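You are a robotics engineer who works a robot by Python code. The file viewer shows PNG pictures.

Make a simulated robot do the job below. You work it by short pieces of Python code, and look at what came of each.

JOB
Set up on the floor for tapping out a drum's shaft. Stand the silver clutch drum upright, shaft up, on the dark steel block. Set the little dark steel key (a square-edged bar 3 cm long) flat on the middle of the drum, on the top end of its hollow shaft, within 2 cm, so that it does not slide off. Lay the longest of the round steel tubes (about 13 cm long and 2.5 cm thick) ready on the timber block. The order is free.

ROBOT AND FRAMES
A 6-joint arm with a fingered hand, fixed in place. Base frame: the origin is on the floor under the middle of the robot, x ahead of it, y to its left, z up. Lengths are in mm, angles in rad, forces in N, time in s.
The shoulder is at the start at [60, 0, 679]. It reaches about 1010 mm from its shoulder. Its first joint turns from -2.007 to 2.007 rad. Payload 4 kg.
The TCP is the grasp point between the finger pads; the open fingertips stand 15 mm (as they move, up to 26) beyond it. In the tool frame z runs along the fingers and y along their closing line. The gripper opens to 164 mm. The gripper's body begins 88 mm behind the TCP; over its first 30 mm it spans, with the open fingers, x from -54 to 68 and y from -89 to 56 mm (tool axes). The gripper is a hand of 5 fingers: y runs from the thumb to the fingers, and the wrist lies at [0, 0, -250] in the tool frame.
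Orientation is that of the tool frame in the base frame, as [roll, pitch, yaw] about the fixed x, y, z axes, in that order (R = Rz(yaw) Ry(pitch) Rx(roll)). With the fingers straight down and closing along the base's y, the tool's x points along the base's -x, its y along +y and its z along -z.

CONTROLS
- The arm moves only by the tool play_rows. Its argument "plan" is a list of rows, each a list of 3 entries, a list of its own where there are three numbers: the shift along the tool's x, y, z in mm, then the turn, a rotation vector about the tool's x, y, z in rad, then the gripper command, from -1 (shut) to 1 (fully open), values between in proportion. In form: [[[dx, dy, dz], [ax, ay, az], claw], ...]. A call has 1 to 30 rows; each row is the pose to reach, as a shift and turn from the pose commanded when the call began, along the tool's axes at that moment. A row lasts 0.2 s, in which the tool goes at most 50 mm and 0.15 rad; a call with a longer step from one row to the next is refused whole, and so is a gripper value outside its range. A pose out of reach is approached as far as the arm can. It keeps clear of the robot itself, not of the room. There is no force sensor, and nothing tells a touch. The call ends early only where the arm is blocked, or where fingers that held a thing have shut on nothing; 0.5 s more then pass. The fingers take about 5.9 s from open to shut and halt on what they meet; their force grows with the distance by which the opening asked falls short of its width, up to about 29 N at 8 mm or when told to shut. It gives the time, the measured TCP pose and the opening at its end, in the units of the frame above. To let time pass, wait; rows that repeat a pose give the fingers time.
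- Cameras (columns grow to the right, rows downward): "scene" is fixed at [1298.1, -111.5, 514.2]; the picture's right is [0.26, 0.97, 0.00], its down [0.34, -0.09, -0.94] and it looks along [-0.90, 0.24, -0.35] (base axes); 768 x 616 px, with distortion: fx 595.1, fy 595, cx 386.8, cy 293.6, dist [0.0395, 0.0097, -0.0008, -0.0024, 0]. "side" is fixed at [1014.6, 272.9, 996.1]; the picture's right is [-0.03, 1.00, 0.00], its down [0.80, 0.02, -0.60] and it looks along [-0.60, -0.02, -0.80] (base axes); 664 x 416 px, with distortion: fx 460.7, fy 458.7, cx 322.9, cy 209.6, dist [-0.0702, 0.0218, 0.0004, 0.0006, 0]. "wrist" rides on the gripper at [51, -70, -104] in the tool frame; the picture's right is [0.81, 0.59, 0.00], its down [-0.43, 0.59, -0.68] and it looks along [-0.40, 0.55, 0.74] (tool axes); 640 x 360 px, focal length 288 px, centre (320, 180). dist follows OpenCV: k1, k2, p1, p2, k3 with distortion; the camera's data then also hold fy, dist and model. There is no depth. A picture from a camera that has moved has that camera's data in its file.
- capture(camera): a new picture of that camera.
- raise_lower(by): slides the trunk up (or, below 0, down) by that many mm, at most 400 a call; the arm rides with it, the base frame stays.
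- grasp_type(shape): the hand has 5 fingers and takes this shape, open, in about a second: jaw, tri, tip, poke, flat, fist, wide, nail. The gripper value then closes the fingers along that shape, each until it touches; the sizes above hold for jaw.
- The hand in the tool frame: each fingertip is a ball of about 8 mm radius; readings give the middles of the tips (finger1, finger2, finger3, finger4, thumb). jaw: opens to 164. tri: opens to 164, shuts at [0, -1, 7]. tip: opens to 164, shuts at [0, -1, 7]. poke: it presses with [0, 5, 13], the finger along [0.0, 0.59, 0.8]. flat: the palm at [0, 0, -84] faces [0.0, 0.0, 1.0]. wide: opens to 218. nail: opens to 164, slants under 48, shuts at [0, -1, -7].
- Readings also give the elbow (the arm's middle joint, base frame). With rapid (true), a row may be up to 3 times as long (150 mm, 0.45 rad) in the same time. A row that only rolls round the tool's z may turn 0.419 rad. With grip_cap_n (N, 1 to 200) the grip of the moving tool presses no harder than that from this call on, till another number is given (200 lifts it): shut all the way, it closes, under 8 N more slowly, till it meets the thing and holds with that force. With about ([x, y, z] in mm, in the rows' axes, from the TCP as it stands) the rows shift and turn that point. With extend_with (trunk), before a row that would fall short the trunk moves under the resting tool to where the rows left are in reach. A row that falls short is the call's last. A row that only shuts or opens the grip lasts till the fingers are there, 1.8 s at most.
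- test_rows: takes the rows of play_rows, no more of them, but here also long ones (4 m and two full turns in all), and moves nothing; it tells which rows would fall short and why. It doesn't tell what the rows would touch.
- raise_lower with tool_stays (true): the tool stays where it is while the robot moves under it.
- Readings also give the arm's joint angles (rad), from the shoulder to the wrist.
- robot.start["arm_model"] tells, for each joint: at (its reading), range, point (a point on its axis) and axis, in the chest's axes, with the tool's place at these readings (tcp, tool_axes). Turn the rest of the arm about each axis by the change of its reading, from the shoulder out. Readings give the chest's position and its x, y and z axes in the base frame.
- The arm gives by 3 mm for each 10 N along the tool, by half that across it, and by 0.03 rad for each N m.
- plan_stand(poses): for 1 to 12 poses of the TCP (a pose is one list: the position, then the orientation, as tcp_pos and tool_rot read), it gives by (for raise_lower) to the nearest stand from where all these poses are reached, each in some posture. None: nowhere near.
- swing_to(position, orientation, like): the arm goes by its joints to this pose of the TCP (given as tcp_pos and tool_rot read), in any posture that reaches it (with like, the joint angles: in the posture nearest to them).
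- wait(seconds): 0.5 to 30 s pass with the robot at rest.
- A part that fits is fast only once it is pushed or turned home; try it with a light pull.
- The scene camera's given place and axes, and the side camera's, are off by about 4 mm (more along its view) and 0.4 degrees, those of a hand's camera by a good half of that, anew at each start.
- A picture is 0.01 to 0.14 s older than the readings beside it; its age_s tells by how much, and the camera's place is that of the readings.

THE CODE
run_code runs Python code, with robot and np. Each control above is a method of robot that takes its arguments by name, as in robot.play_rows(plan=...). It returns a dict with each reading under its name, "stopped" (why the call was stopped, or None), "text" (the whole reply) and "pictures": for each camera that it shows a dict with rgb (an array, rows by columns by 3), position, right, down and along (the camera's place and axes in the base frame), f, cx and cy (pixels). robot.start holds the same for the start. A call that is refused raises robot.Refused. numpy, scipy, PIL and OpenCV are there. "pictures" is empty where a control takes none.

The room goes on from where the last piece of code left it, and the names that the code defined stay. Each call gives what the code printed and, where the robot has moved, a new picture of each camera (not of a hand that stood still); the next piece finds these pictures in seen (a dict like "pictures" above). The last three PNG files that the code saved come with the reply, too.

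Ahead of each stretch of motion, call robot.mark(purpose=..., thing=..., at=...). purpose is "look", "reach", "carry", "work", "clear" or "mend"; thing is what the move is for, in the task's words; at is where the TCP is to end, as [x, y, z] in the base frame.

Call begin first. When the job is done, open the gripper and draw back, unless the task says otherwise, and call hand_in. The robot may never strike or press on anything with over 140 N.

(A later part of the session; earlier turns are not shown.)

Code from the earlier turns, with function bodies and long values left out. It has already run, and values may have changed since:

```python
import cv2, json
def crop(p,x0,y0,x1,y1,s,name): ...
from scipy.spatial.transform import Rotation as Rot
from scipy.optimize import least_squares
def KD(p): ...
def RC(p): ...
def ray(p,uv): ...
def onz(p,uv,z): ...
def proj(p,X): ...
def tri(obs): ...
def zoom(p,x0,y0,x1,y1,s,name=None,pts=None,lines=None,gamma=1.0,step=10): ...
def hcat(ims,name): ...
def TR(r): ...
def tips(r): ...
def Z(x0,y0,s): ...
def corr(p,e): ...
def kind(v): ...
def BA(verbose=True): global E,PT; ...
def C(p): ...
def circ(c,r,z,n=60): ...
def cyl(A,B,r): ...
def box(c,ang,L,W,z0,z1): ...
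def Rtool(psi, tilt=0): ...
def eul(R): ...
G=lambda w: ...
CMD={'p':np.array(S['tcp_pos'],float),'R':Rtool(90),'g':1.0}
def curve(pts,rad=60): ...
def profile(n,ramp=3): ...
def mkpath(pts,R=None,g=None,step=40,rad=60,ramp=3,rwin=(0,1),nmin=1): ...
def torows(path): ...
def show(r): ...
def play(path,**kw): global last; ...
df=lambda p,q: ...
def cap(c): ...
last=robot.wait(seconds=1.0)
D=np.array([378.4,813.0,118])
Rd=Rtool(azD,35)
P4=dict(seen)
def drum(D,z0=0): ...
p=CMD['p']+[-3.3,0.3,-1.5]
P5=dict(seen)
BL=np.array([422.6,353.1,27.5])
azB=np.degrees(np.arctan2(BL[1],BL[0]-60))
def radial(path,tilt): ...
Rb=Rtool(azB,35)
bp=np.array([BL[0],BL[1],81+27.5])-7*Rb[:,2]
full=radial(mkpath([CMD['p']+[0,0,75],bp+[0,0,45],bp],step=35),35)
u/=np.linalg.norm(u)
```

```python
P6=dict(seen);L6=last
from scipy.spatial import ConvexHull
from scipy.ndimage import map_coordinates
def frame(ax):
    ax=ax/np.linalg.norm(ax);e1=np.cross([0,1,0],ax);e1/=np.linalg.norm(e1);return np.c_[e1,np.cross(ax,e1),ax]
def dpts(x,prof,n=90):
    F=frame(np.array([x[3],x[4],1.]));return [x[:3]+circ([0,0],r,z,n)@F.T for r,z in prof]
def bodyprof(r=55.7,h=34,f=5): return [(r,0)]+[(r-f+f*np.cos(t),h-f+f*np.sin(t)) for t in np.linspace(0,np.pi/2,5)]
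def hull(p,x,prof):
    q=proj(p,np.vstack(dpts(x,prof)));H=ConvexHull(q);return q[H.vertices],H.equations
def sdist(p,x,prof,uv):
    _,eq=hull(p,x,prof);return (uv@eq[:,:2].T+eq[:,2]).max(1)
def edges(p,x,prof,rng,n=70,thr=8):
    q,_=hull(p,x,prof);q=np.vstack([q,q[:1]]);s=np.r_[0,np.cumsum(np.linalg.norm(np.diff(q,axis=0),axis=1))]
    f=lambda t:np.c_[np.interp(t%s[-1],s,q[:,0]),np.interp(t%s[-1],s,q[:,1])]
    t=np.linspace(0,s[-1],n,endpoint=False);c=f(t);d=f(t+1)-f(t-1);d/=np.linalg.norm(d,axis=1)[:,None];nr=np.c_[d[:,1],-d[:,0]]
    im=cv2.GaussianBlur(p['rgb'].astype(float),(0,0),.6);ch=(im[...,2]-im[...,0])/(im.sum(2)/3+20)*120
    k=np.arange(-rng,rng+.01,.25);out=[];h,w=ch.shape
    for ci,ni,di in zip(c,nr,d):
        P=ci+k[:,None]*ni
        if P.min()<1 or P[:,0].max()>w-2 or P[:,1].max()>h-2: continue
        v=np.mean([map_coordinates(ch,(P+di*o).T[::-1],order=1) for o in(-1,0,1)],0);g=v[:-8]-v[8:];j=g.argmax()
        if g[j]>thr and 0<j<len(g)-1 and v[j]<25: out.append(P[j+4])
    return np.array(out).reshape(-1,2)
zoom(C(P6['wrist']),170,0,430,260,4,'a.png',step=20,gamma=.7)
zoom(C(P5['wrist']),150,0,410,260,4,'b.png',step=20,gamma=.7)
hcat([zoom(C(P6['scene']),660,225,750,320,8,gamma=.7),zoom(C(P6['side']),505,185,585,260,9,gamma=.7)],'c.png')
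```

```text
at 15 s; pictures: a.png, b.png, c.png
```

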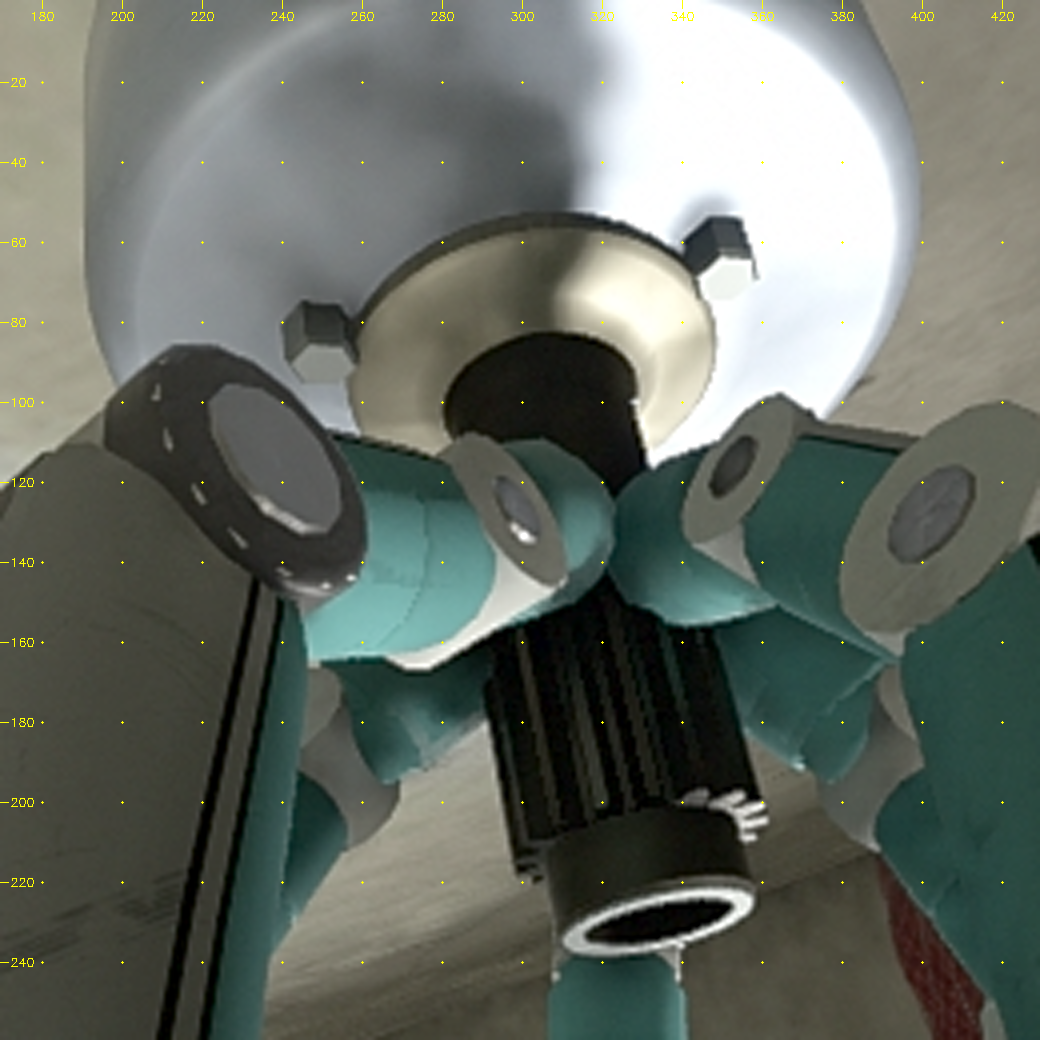

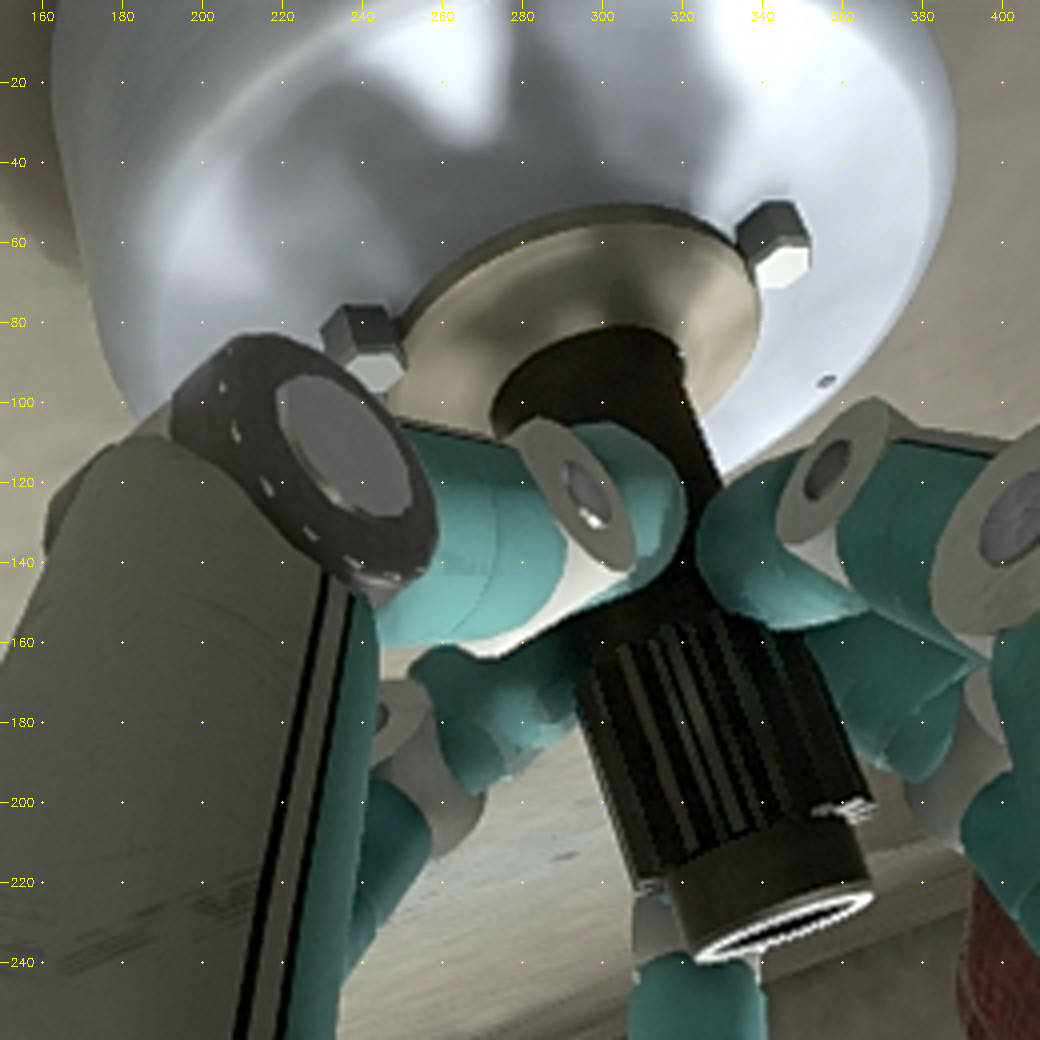

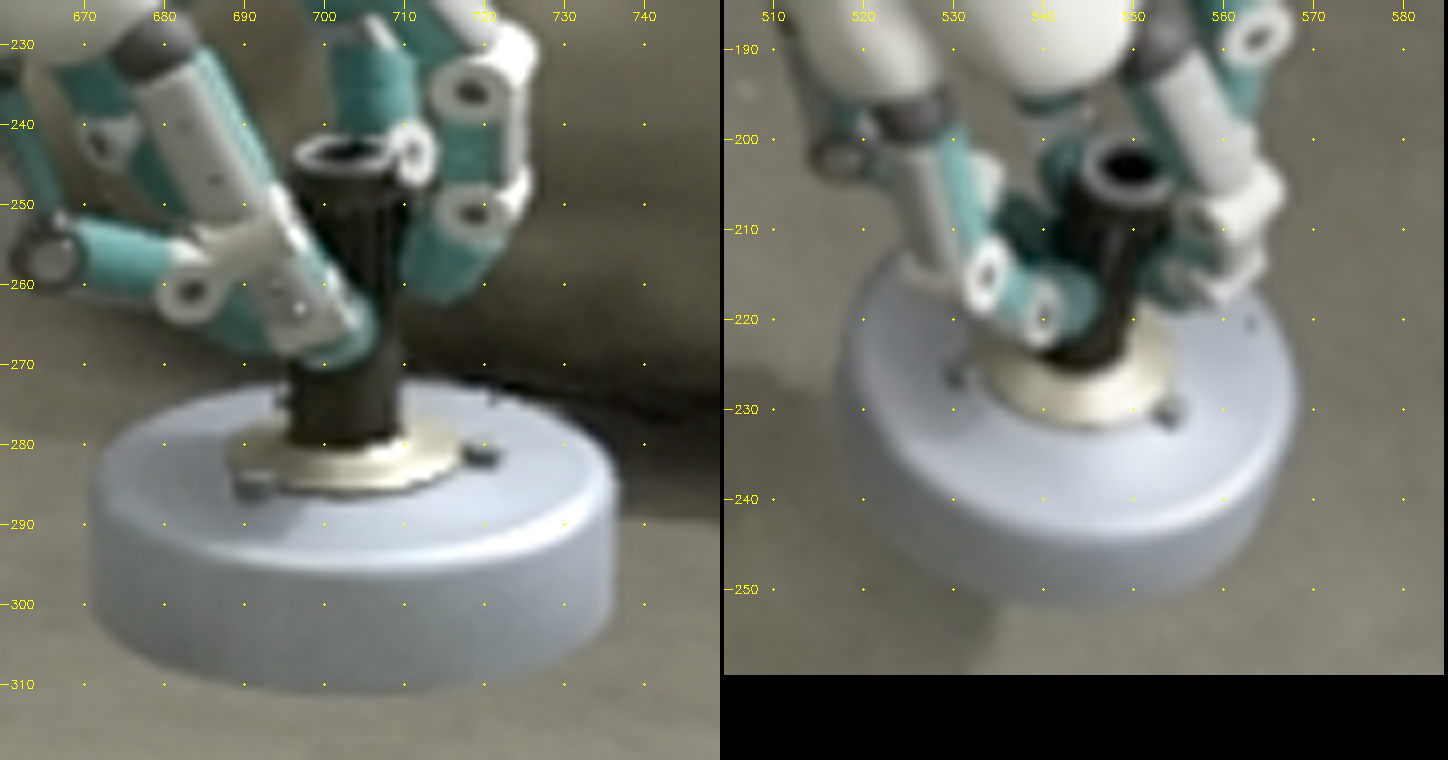

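```python
HT=118.5
def fitdrum(P,tops,x0,name='a.png',boxes=None):
    cams={k:C(P[k]) for k in('scene','side','wrist')};prof=bodyprof();x=np.array(x0,float)
    for rng in (6,3,2.5):
        ED={k:edges(p,x,prof,rng*(4 if k=='wrist' else 1)) for k,p in cams.items()}
        def res(x):
            ax=np.array([x[3],x[4],1.]);ax/=np.linalg.norm(ax);r=[]
            for k,p in cams.items():
                if len(ED[k]): r+=list(sdist(p,x,prof,ED[k])/(2 if k=='wrist' else 1))
                if k in tops: r+=list((proj(p,x[:3]+ax*HT)[0]-tops[k])*(1.5 if k=='wrist' else 3))
            return np.array(r)
        s=least_squares(res,x,loss='soft_l1',f_scale=.7,x_scale=[1,1,1,.01,.01],diff_step=None);x=s.x
    ax=np.array([x[3],x[4],1.]);ax/=np.linalg.norm(ax)
    print('base',x[:3],'tilt deg',np.degrees(np.arctan(x[3:])),'top',x[:3]+ax*HT,{k:len(v) for k,v in ED.items()},'rms',np.sqrt(np.mean(s.fun**2)))
    ims=[]
    for k,p in cams.items():
        L=dpts(x,[(55.7,0),(55.7,29),(50.7,34),(14.5,86),(14.5,109),(11,HT)]);q=proj(p,np.vstack(L));h,w=p['rgb'].shape[:2]
        x0_,y0_=np.maximum(q.min(0)-15,0).astype(int);x1_,y1_=np.minimum(q.max(0)+[15,30],[w,h]).astype(int)
        ims.append(zoom(p,x0_,y0_,x1_,y1_,max(1,560//(x1_-x0_)),lines=L,gamma=.7,step=40))
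    hcat(ims,name);return x[:3],ax
tops={'wrist':Z(170,0,4)(658,921),'scene':Z(660,225,8)(345,153),'side':Z(505,185,9)(1128-724,169)}
print(tri([(C(P6[k]),uv) for k,uv in tops.items()]))
db,dax=fitdrum(P6,tops,[380,790,76,0,-.2])
```

```text
(array([383.4 , 762.81, 193.08]), [1.0, 0.4, 0.6])
base [385.03 787.47  78.34] tilt deg [ -0.58 -12.32] top [383.85 762.2  194.11] {'scene': 55, 'side': 51, 'wrist': 20} rms 0.888333003537075
at 15 s; pictures: a.png
```

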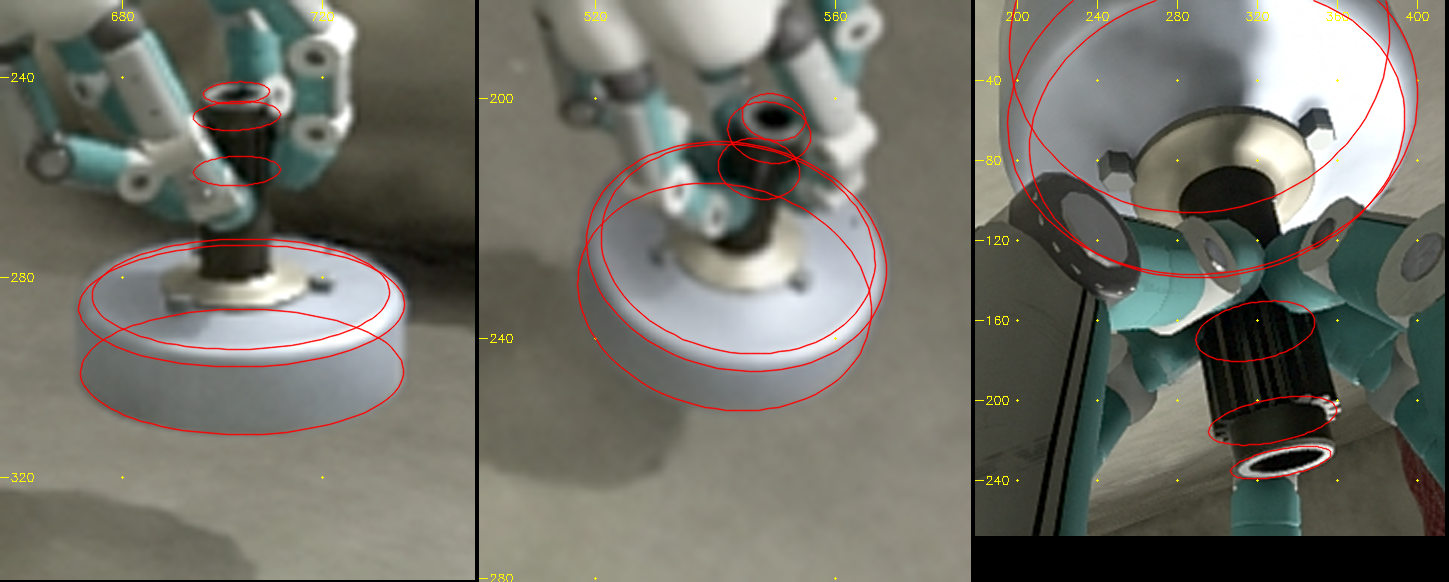

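```python
SH=np.array([60.,0])
def inplane(R,p):
    a=np.arctan2(p[1]-SH[1],p[0]-SH[0])-np.arctan2(R[1,2],R[0,2]);return Rot.from_rotvec([0,0,a]).as_matrix()@R
def level_pose(db,dax,L,target):
    pm,Rm=TR(L);off=Rm.T@(db-pm)
    k=np.cross(dax,[0,0,1]);R=Rot.from_rotvec(k/np.linalg.norm(k)*np.arcsin(np.linalg.norm(k))).as_matrix()@Rm
    p=np.array(target,float)
    for _ in range(4):
        R=inplane(R,p);p=target-R@off
    return p,R
p,R=level_pose(db,dax,L6,BL);print(p,np.degrees(np.arccos(-R[2,2])))
path=[(q,inplane(Q,q),g) for q,Q,g in mkpath([p+[-7,70,55],p+[0,0,22]],R,step=36,rad=60,ramp=4)]
t=robot.test_rows(plan=torows(path))['text'];print(t)
if 'every row' in t:
    robot.mark(purpose='carry',thing='silver clutch drum',at=p.tolist());play(path)
```

```text
[417.2  352.8  113.12] 23.553893449042455
every row is in reach
fingertips at the last pose, as now bent (base frame): [[408.0, 357.0, 130.0], [417.0, 370.0, 137.0], [441.0, 361.0, 141.0], [432.0, 337.0, 131.0], [412.0, 342.0, 128.0]]
{'stopped': None, 't': 19.2, 'tcp_pos': [418.1, 351.1, 138.5], 'tool_rot': [2.742, 0.073, 2.525], 'grip_width': 23.2, 'shape': 'jaw', 'fingertips': [[10.9, -3.6, 4.5], [10.0, 13.3, 4.8], [-15.7, 20.2, 5.1], [-19.5, -7.1, 4.8], [0.2, -16.0, 4.6]], 'joint angles': [-0.773, 0.63, 0.0, 2.194, -0.049, -0.091, -0.147], "joints allow a turn about the tool's z of": [3.316, -2.967], 'trunk travel left (down, up)': [-7.0, 983.0], 'chest position': [1.2, 0.1, 478.1]}
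rows 16 err [ 0.9  -1.7   3.38] [-0.14  0.28  0.  ]
at 19 s; pictures: scene, wrist, side
```

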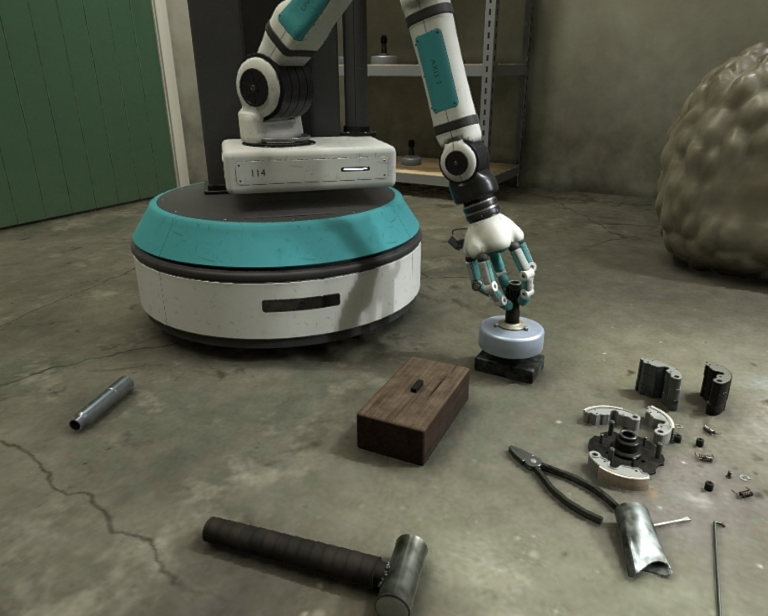

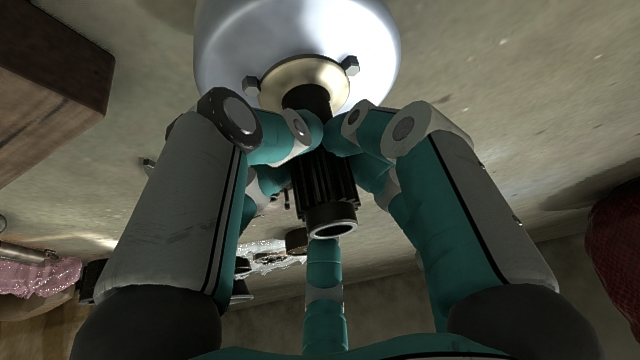

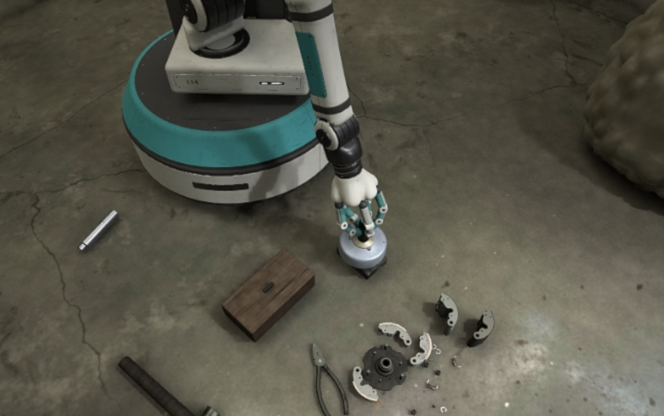

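```python
P7=dict(seen);L7=last
hcat([zoom(C(P7['wrist']),290,200,380,250,6,gamma=.7),zoom(C(P7['scene']),465,265,555,390,7,gamma=.7)],'b.png')
db,dax=fitdrum(P7,{'wrist':(332,230)},[423,352,52,0,0])
```

```text
base [424.46 351.16  53.09] tilt deg [ 0.12 -0.05] top [424.71 351.05 171.59] {'scene': 43, 'side': 41, 'wrist': 19} rms 1.2077977669473858
at 19 s; pictures: b.png, a.png
```

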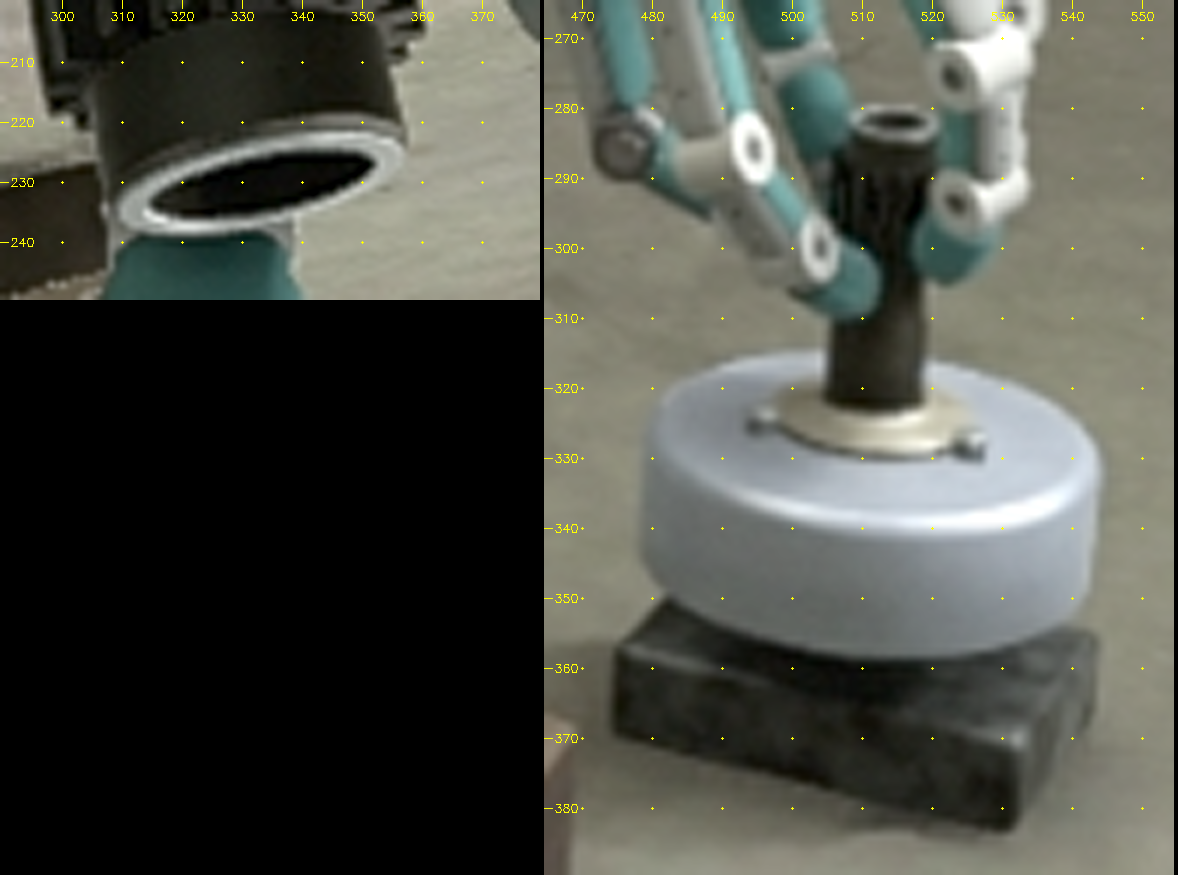

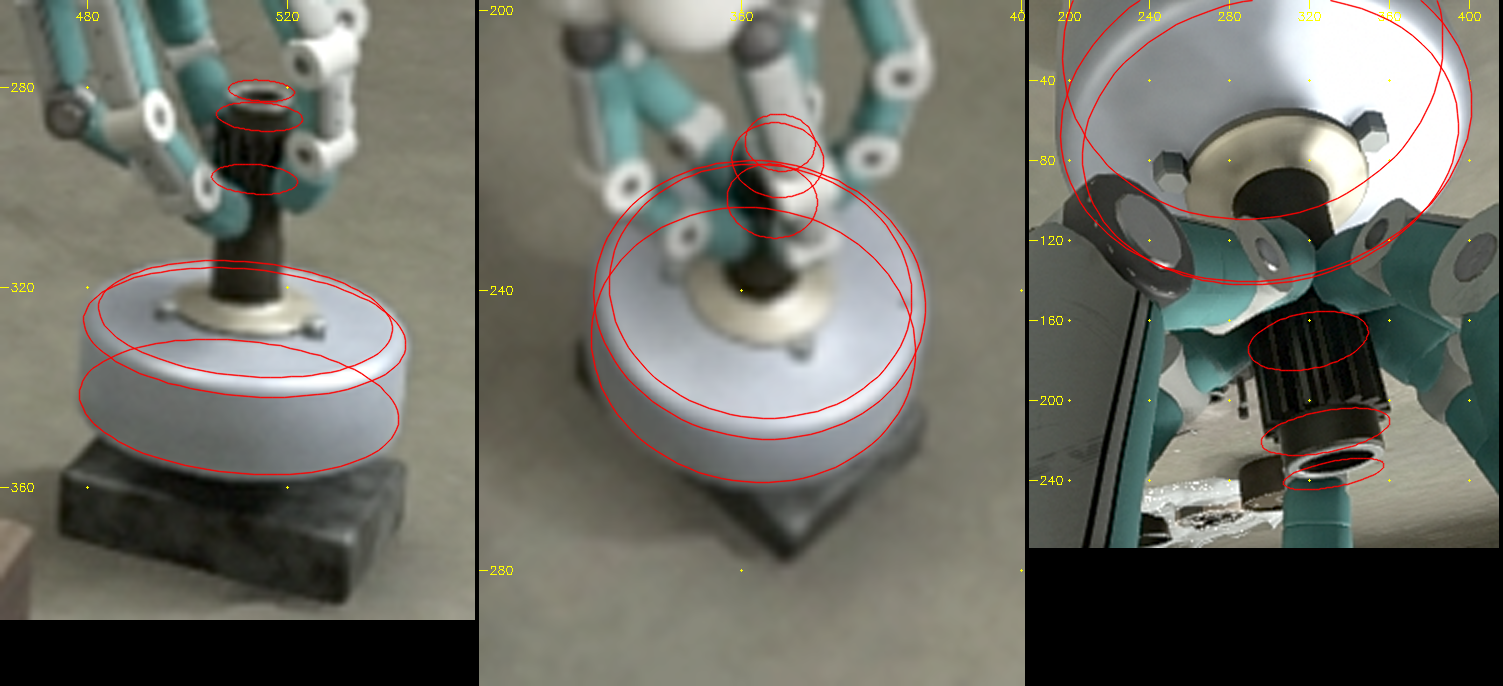

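```python
p=CMD['p']+[-2,2,-25.5]
path=[(q,inplane(Q,q),g) for q,Q,g in mkpath([p+[0,0,10],p],step=7,rad=8)]
play(path)
```

```text
{'stopped': None, 't': 20.6, 'tcp_pos': [415.4, 354.6, 113.5], 'tool_rot': [2.742, 0.073, 2.527], 'grip_width': 22.8, 'shape': 'jaw', 'fingertips': [[11.5, -2.4, 5.1], [9.6, 13.0, 5.0], [-15.7, 20.2, 5.1], [-18.4, -5.1, 5.7], [0.2, -16.0, 4.6]], 'joint angles': [-0.782, 0.696, 0.0, 2.171, -0.012, -0.134, -0.176], "joints allow a turn about the tool's z of": [3.142, -2.793], 'trunk travel left (down, up)': [-7.0, 983.0], 'chest position': [1.0, 1.7, 479.2]}
rows 6 err [ 0.2  -0.2   3.88] [-0.14  0.28 -0.21]
at 21 s; pictures: scene, wrist, side
```

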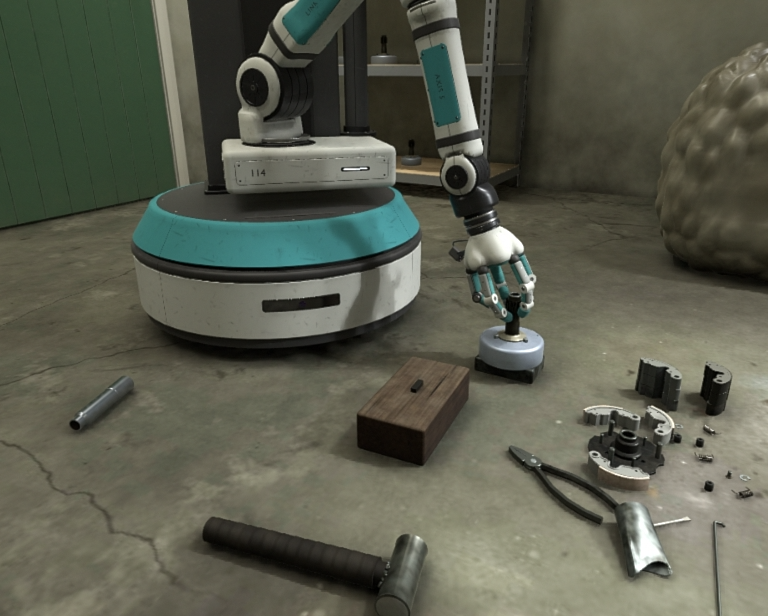

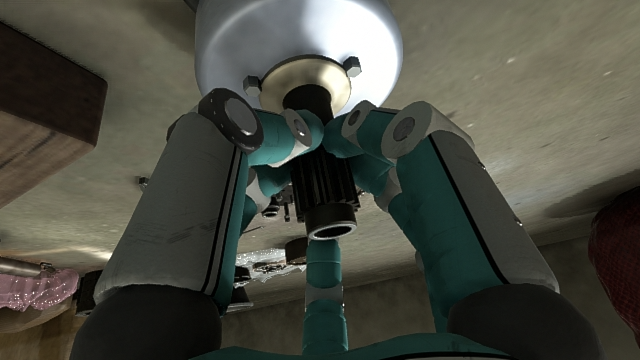

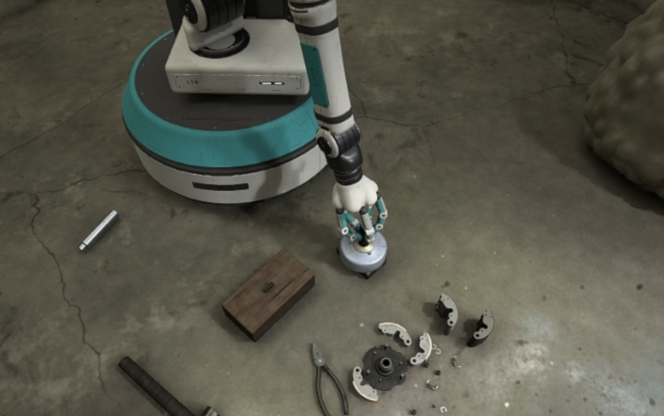

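```python
P8=dict(seen);L8=last
Ld=dpts(np.array([*BL,0,0]),[(55.7,0),(50.7,34),(11,118)])
hcat([zoom(C(P8['scene']),465,275,555,390,7,gamma=.7,lines=Ld),zoom(C(P8['side']),325,210,400,290,8,gamma=.7,lines=Ld)],'a.png')
hcat([zoom(C(P['wrist']),180,0,420,250,3,gamma=.7,step=20) for P in (P7,P8)],'b.png')
```

```text
at 21 s; pictures: a.png, b.png
```

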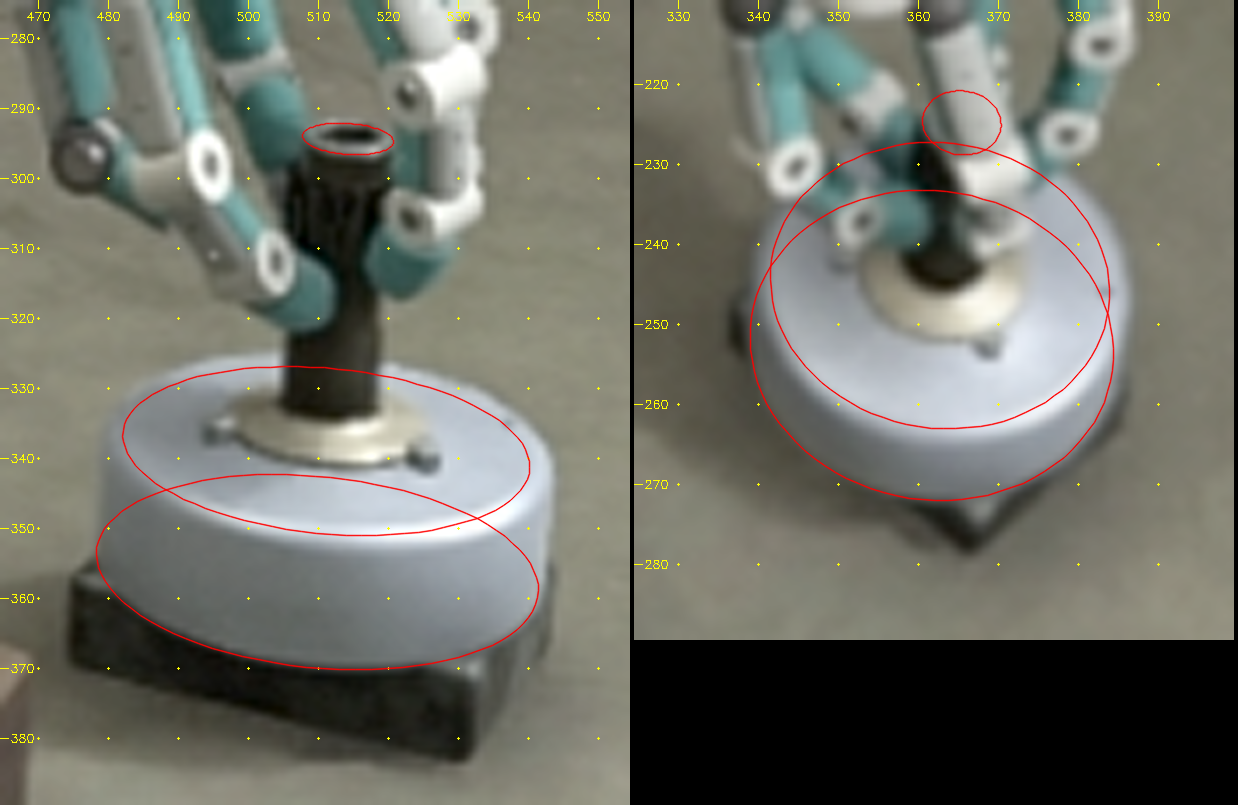

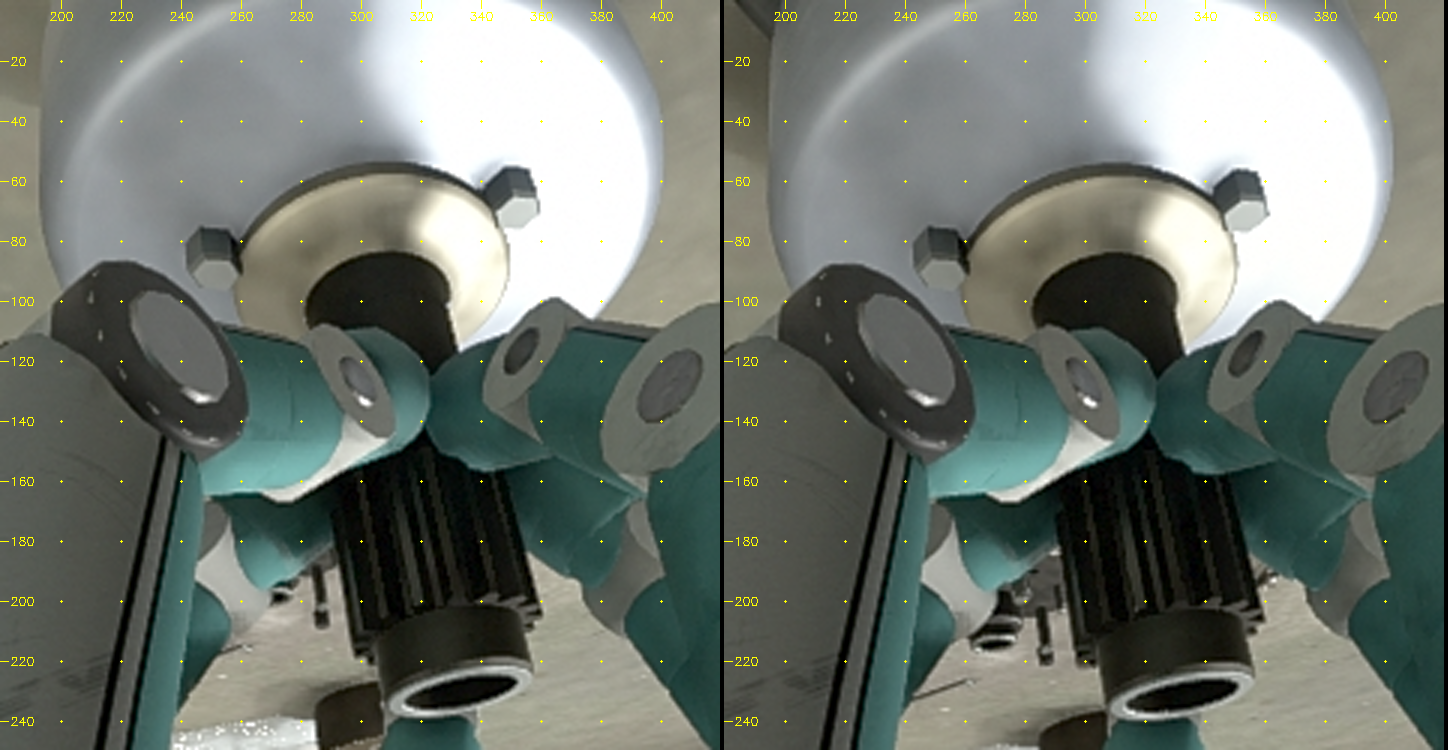

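```python
up=np.array([424,349,190.])
robot.mark(purpose='clear',thing='silver clutch drum',at=up.tolist())
path=[(CMD['p'],CMD['R'],G(62))]+mkpath([CMD['p']+[3,0,45],up],Rtool(49),G(90),step=20,rad=25,rwin=(.15,1))
print(robot.test_rows(plan=torows(path))['text'])
play(path)
last=robot.grasp_type(shape='tri');show(last);CMD['g']=1.0
```

```text
every row is in reach
fingertips at the last pose, as now bent (base frame): [[415.0, 353.0, 187.0], [427.0, 365.0, 187.0], [449.0, 353.0, 186.0], [435.0, 331.0, 186.0], [415.0, 337.0, 187.0]]
{'stopped': None, 't': 24.5, 'tcp_pos': [422.7, 349.1, 191.2], 'tool_rot': [3.141, -0.004, 2.428], 'grip_width': 89.3, 'shape': 'jaw', 'fingertips': [[49.8, -16.1, 6.9], [31.0, 42.0, 5.6], [-30.7, 43.7, 7.7], [-50.4, -15.6, 5.9], [-0.1, -53.7, 7.7]], 'joint angles': [-0.761, 0.606, 0.0, 1.904, 0.007, 0.63, -0.101], "joints allow a turn about the tool's z of": [2.967, -2.793], 'trunk travel left (down, up)': [-7.0, 983.0], 'chest position': [1.0, 1.7, 479.1]}
rows 8 err [-1.3  0.1  1.2] [0.18 0.15 0.11]
{'stopped': None, 't': 25.4, 'tcp_pos': [422.7, 349.1, 191.3], 'tool_rot': [3.141, -0.004, 2.428], 'grip_width': 157.9, 'shape': 'tri', 'fingertips': [[108.5, -35.6, -7.2], [51.7, 71.3, 7.2], [-53.0, 71.4, 7.3], [-108.1, -34.8, -5.6], [0.4, -89.1, 7.0]], 'joint angles': [-0.763, 0.606, 0.0, 1.904, 0.007, 0.63, -0.101], 'trunk travel left (down, up)': [-7.0, 983.0], 'chest position': [1.0, 1.7, 479.1]}
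at 25 s; pictures: scene, wrist, side
```

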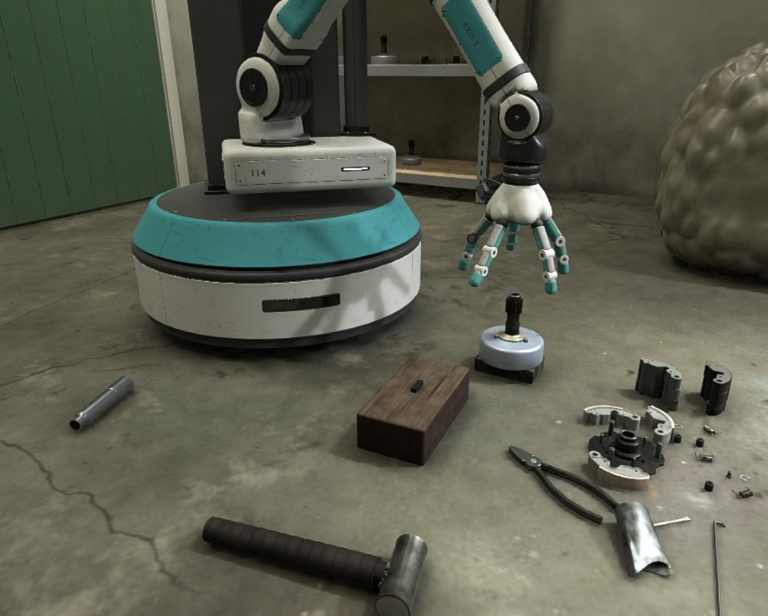

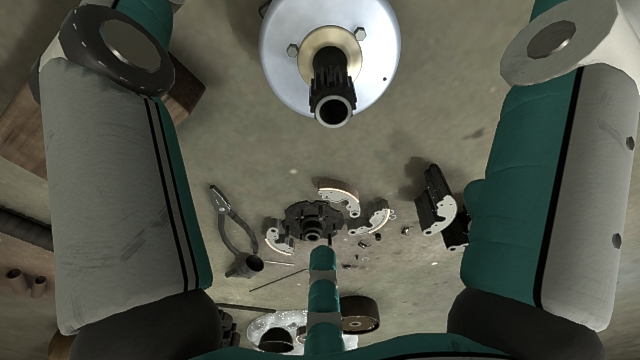

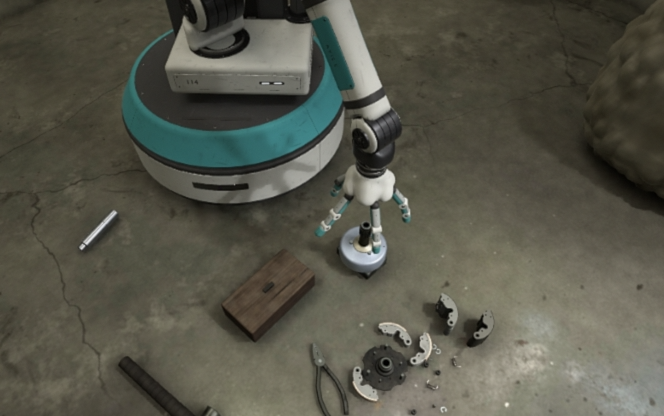

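```python
P9=dict(seen);L9=last
hcat([zoom(C(P9['wrist']),300,75,370,145,8,gamma=.7),zoom(C(P9['scene']),500,282,530,312,16,gamma=.7),zoom(C(P9['side']),350,212,380,242,16,gamma=.7)],'a.png')
KEY=np.array([542.3,138,66.5])
robot.mark(purpose='reach',thing='little dark steel key',at=[542,138,76])
play(mkpath([[505,205,180],[KEY[0],KEY[1],125],[KEY[0],KEY[1],100]],Rtool(49),G(26),step=16,rad=60,ramp=5))
P10=None
```

```text
{'stopped': None, 't': 30.4, 'tcp_pos': [543.2, 137.7, 102.2], 'tool_rot': [3.141, -0.004, 2.428], 'grip_width': 25.8, 'shape': 'tri', 'fingertips': [[109.2, -36.0, -8.5], [12.1, 17.5, 7.0], [-12.8, 17.5, 6.7], [-111.4, -35.7, -10.8], [0.1, -21.6, 5.8]], 'joint angles': [-0.276, 0.806, 0.0, 1.857, 0.009, 0.476, -0.588], "joints allow a turn about the tool's z of": [3.491, -2.443], 'trunk travel left (down, up)': [-7.0, 983.0], 'chest position': [1.3, 1.3, 479.1]}
rows 22 err [ 0.9 -0.3  2.2] [0.18 0.15 0.11]
at 30 s; pictures: scene, wrist, side, a.png
```

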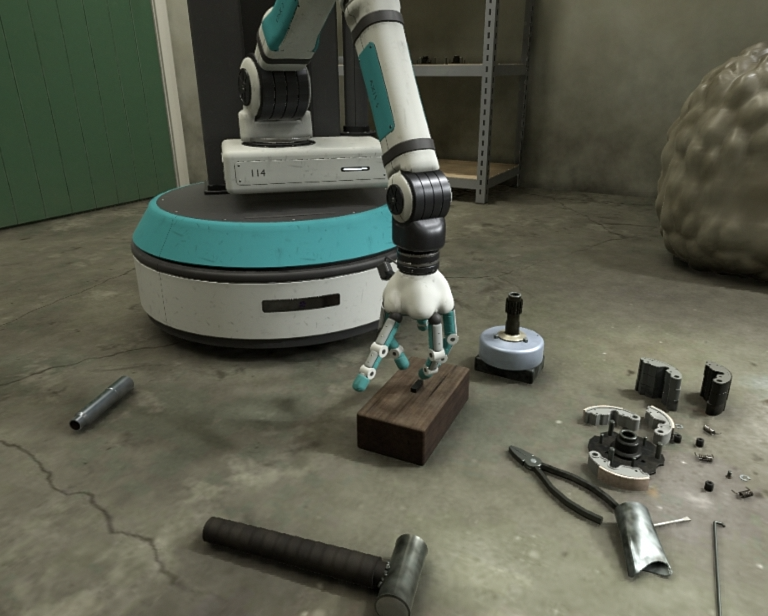

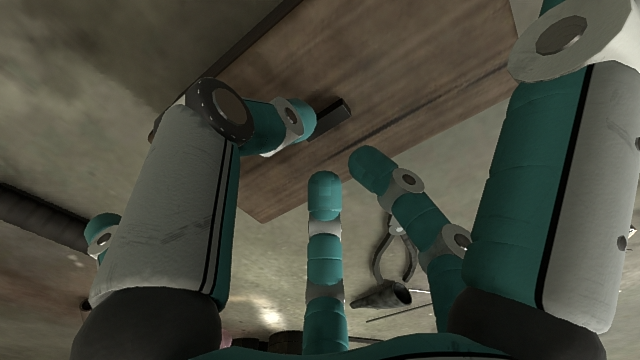

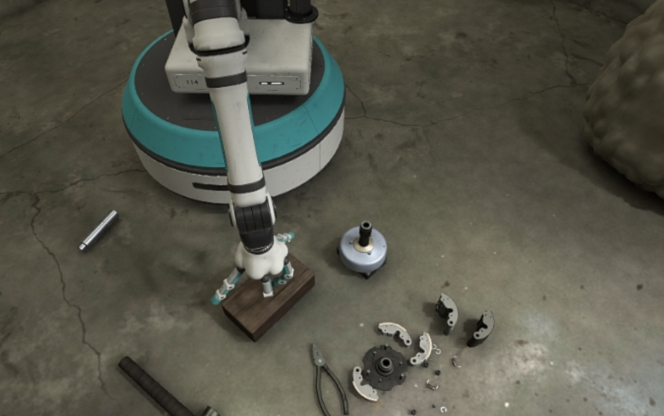

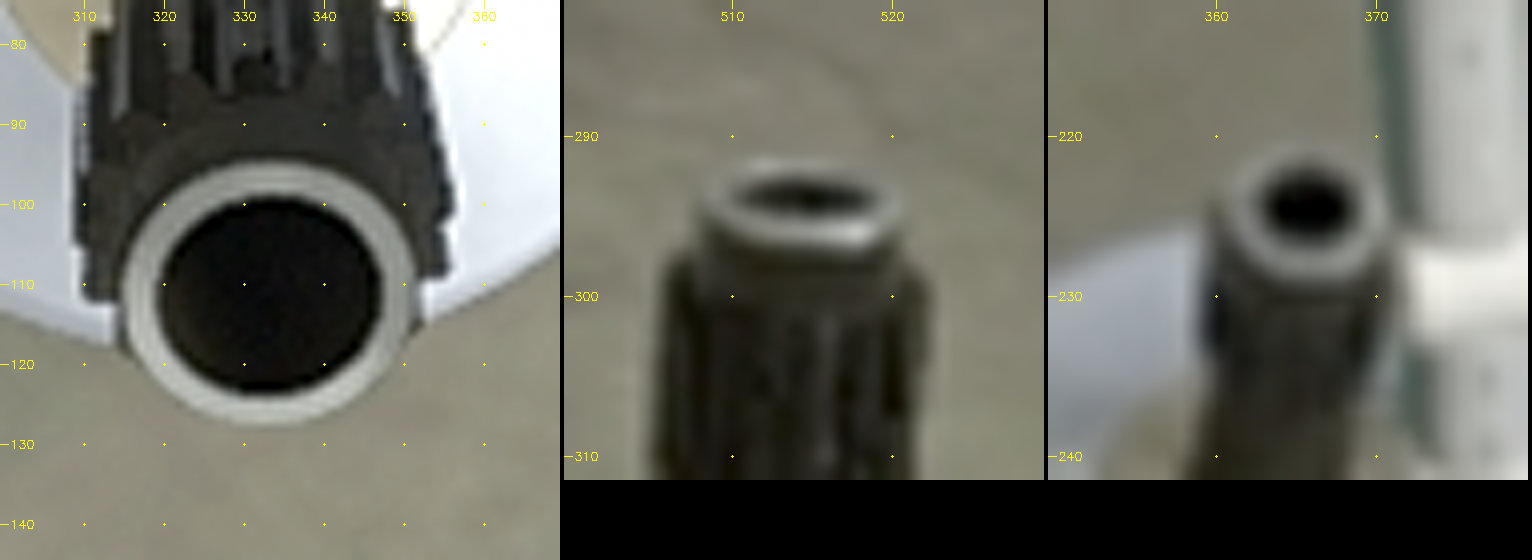

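```python
P10=dict(seen);L10=last
o=[(C(P9['wrist']),(333.3,111.2)),(C(P9['scene']),(514.4,294.1)),(C(P9['side']),(365.6,224.4))]
print(tri(o),tri(o[1:]),tri(o[:2]));ST=tri(o)[0]
w=C(P10['wrist'])
kb=box(KEY,np.radians(-41),30,8.5,59.5,66.5)
TB=[np.array([[*PT[k][:2],58.5] for k in('tb_back','tb_right','tb_front','tb_left','tb_back')])]
zoom(w,270,80,400,210,8,'a.png',lines=kb,pts=tips(last),gamma=.6)
zoom(w,180,0,540,260,4,'b.png',lines=TB,gamma=.7,step=20)
hcat([zoom(C(P10['scene']),385,345,450,405,14,gamma=.6,lines=kb,pts=tips(last))],'c.png')
```

```text
(array([422.  , 354.07, 146.02]), [1.1, 0.5, 0.8]) (array([421.73, 353.58, 145.68]), [0.3, 0.3]) (array([422.1 , 354.51, 145.83]), [0.8, 0.8])
at 30 s; pictures: a.png, b.png, c.png
```

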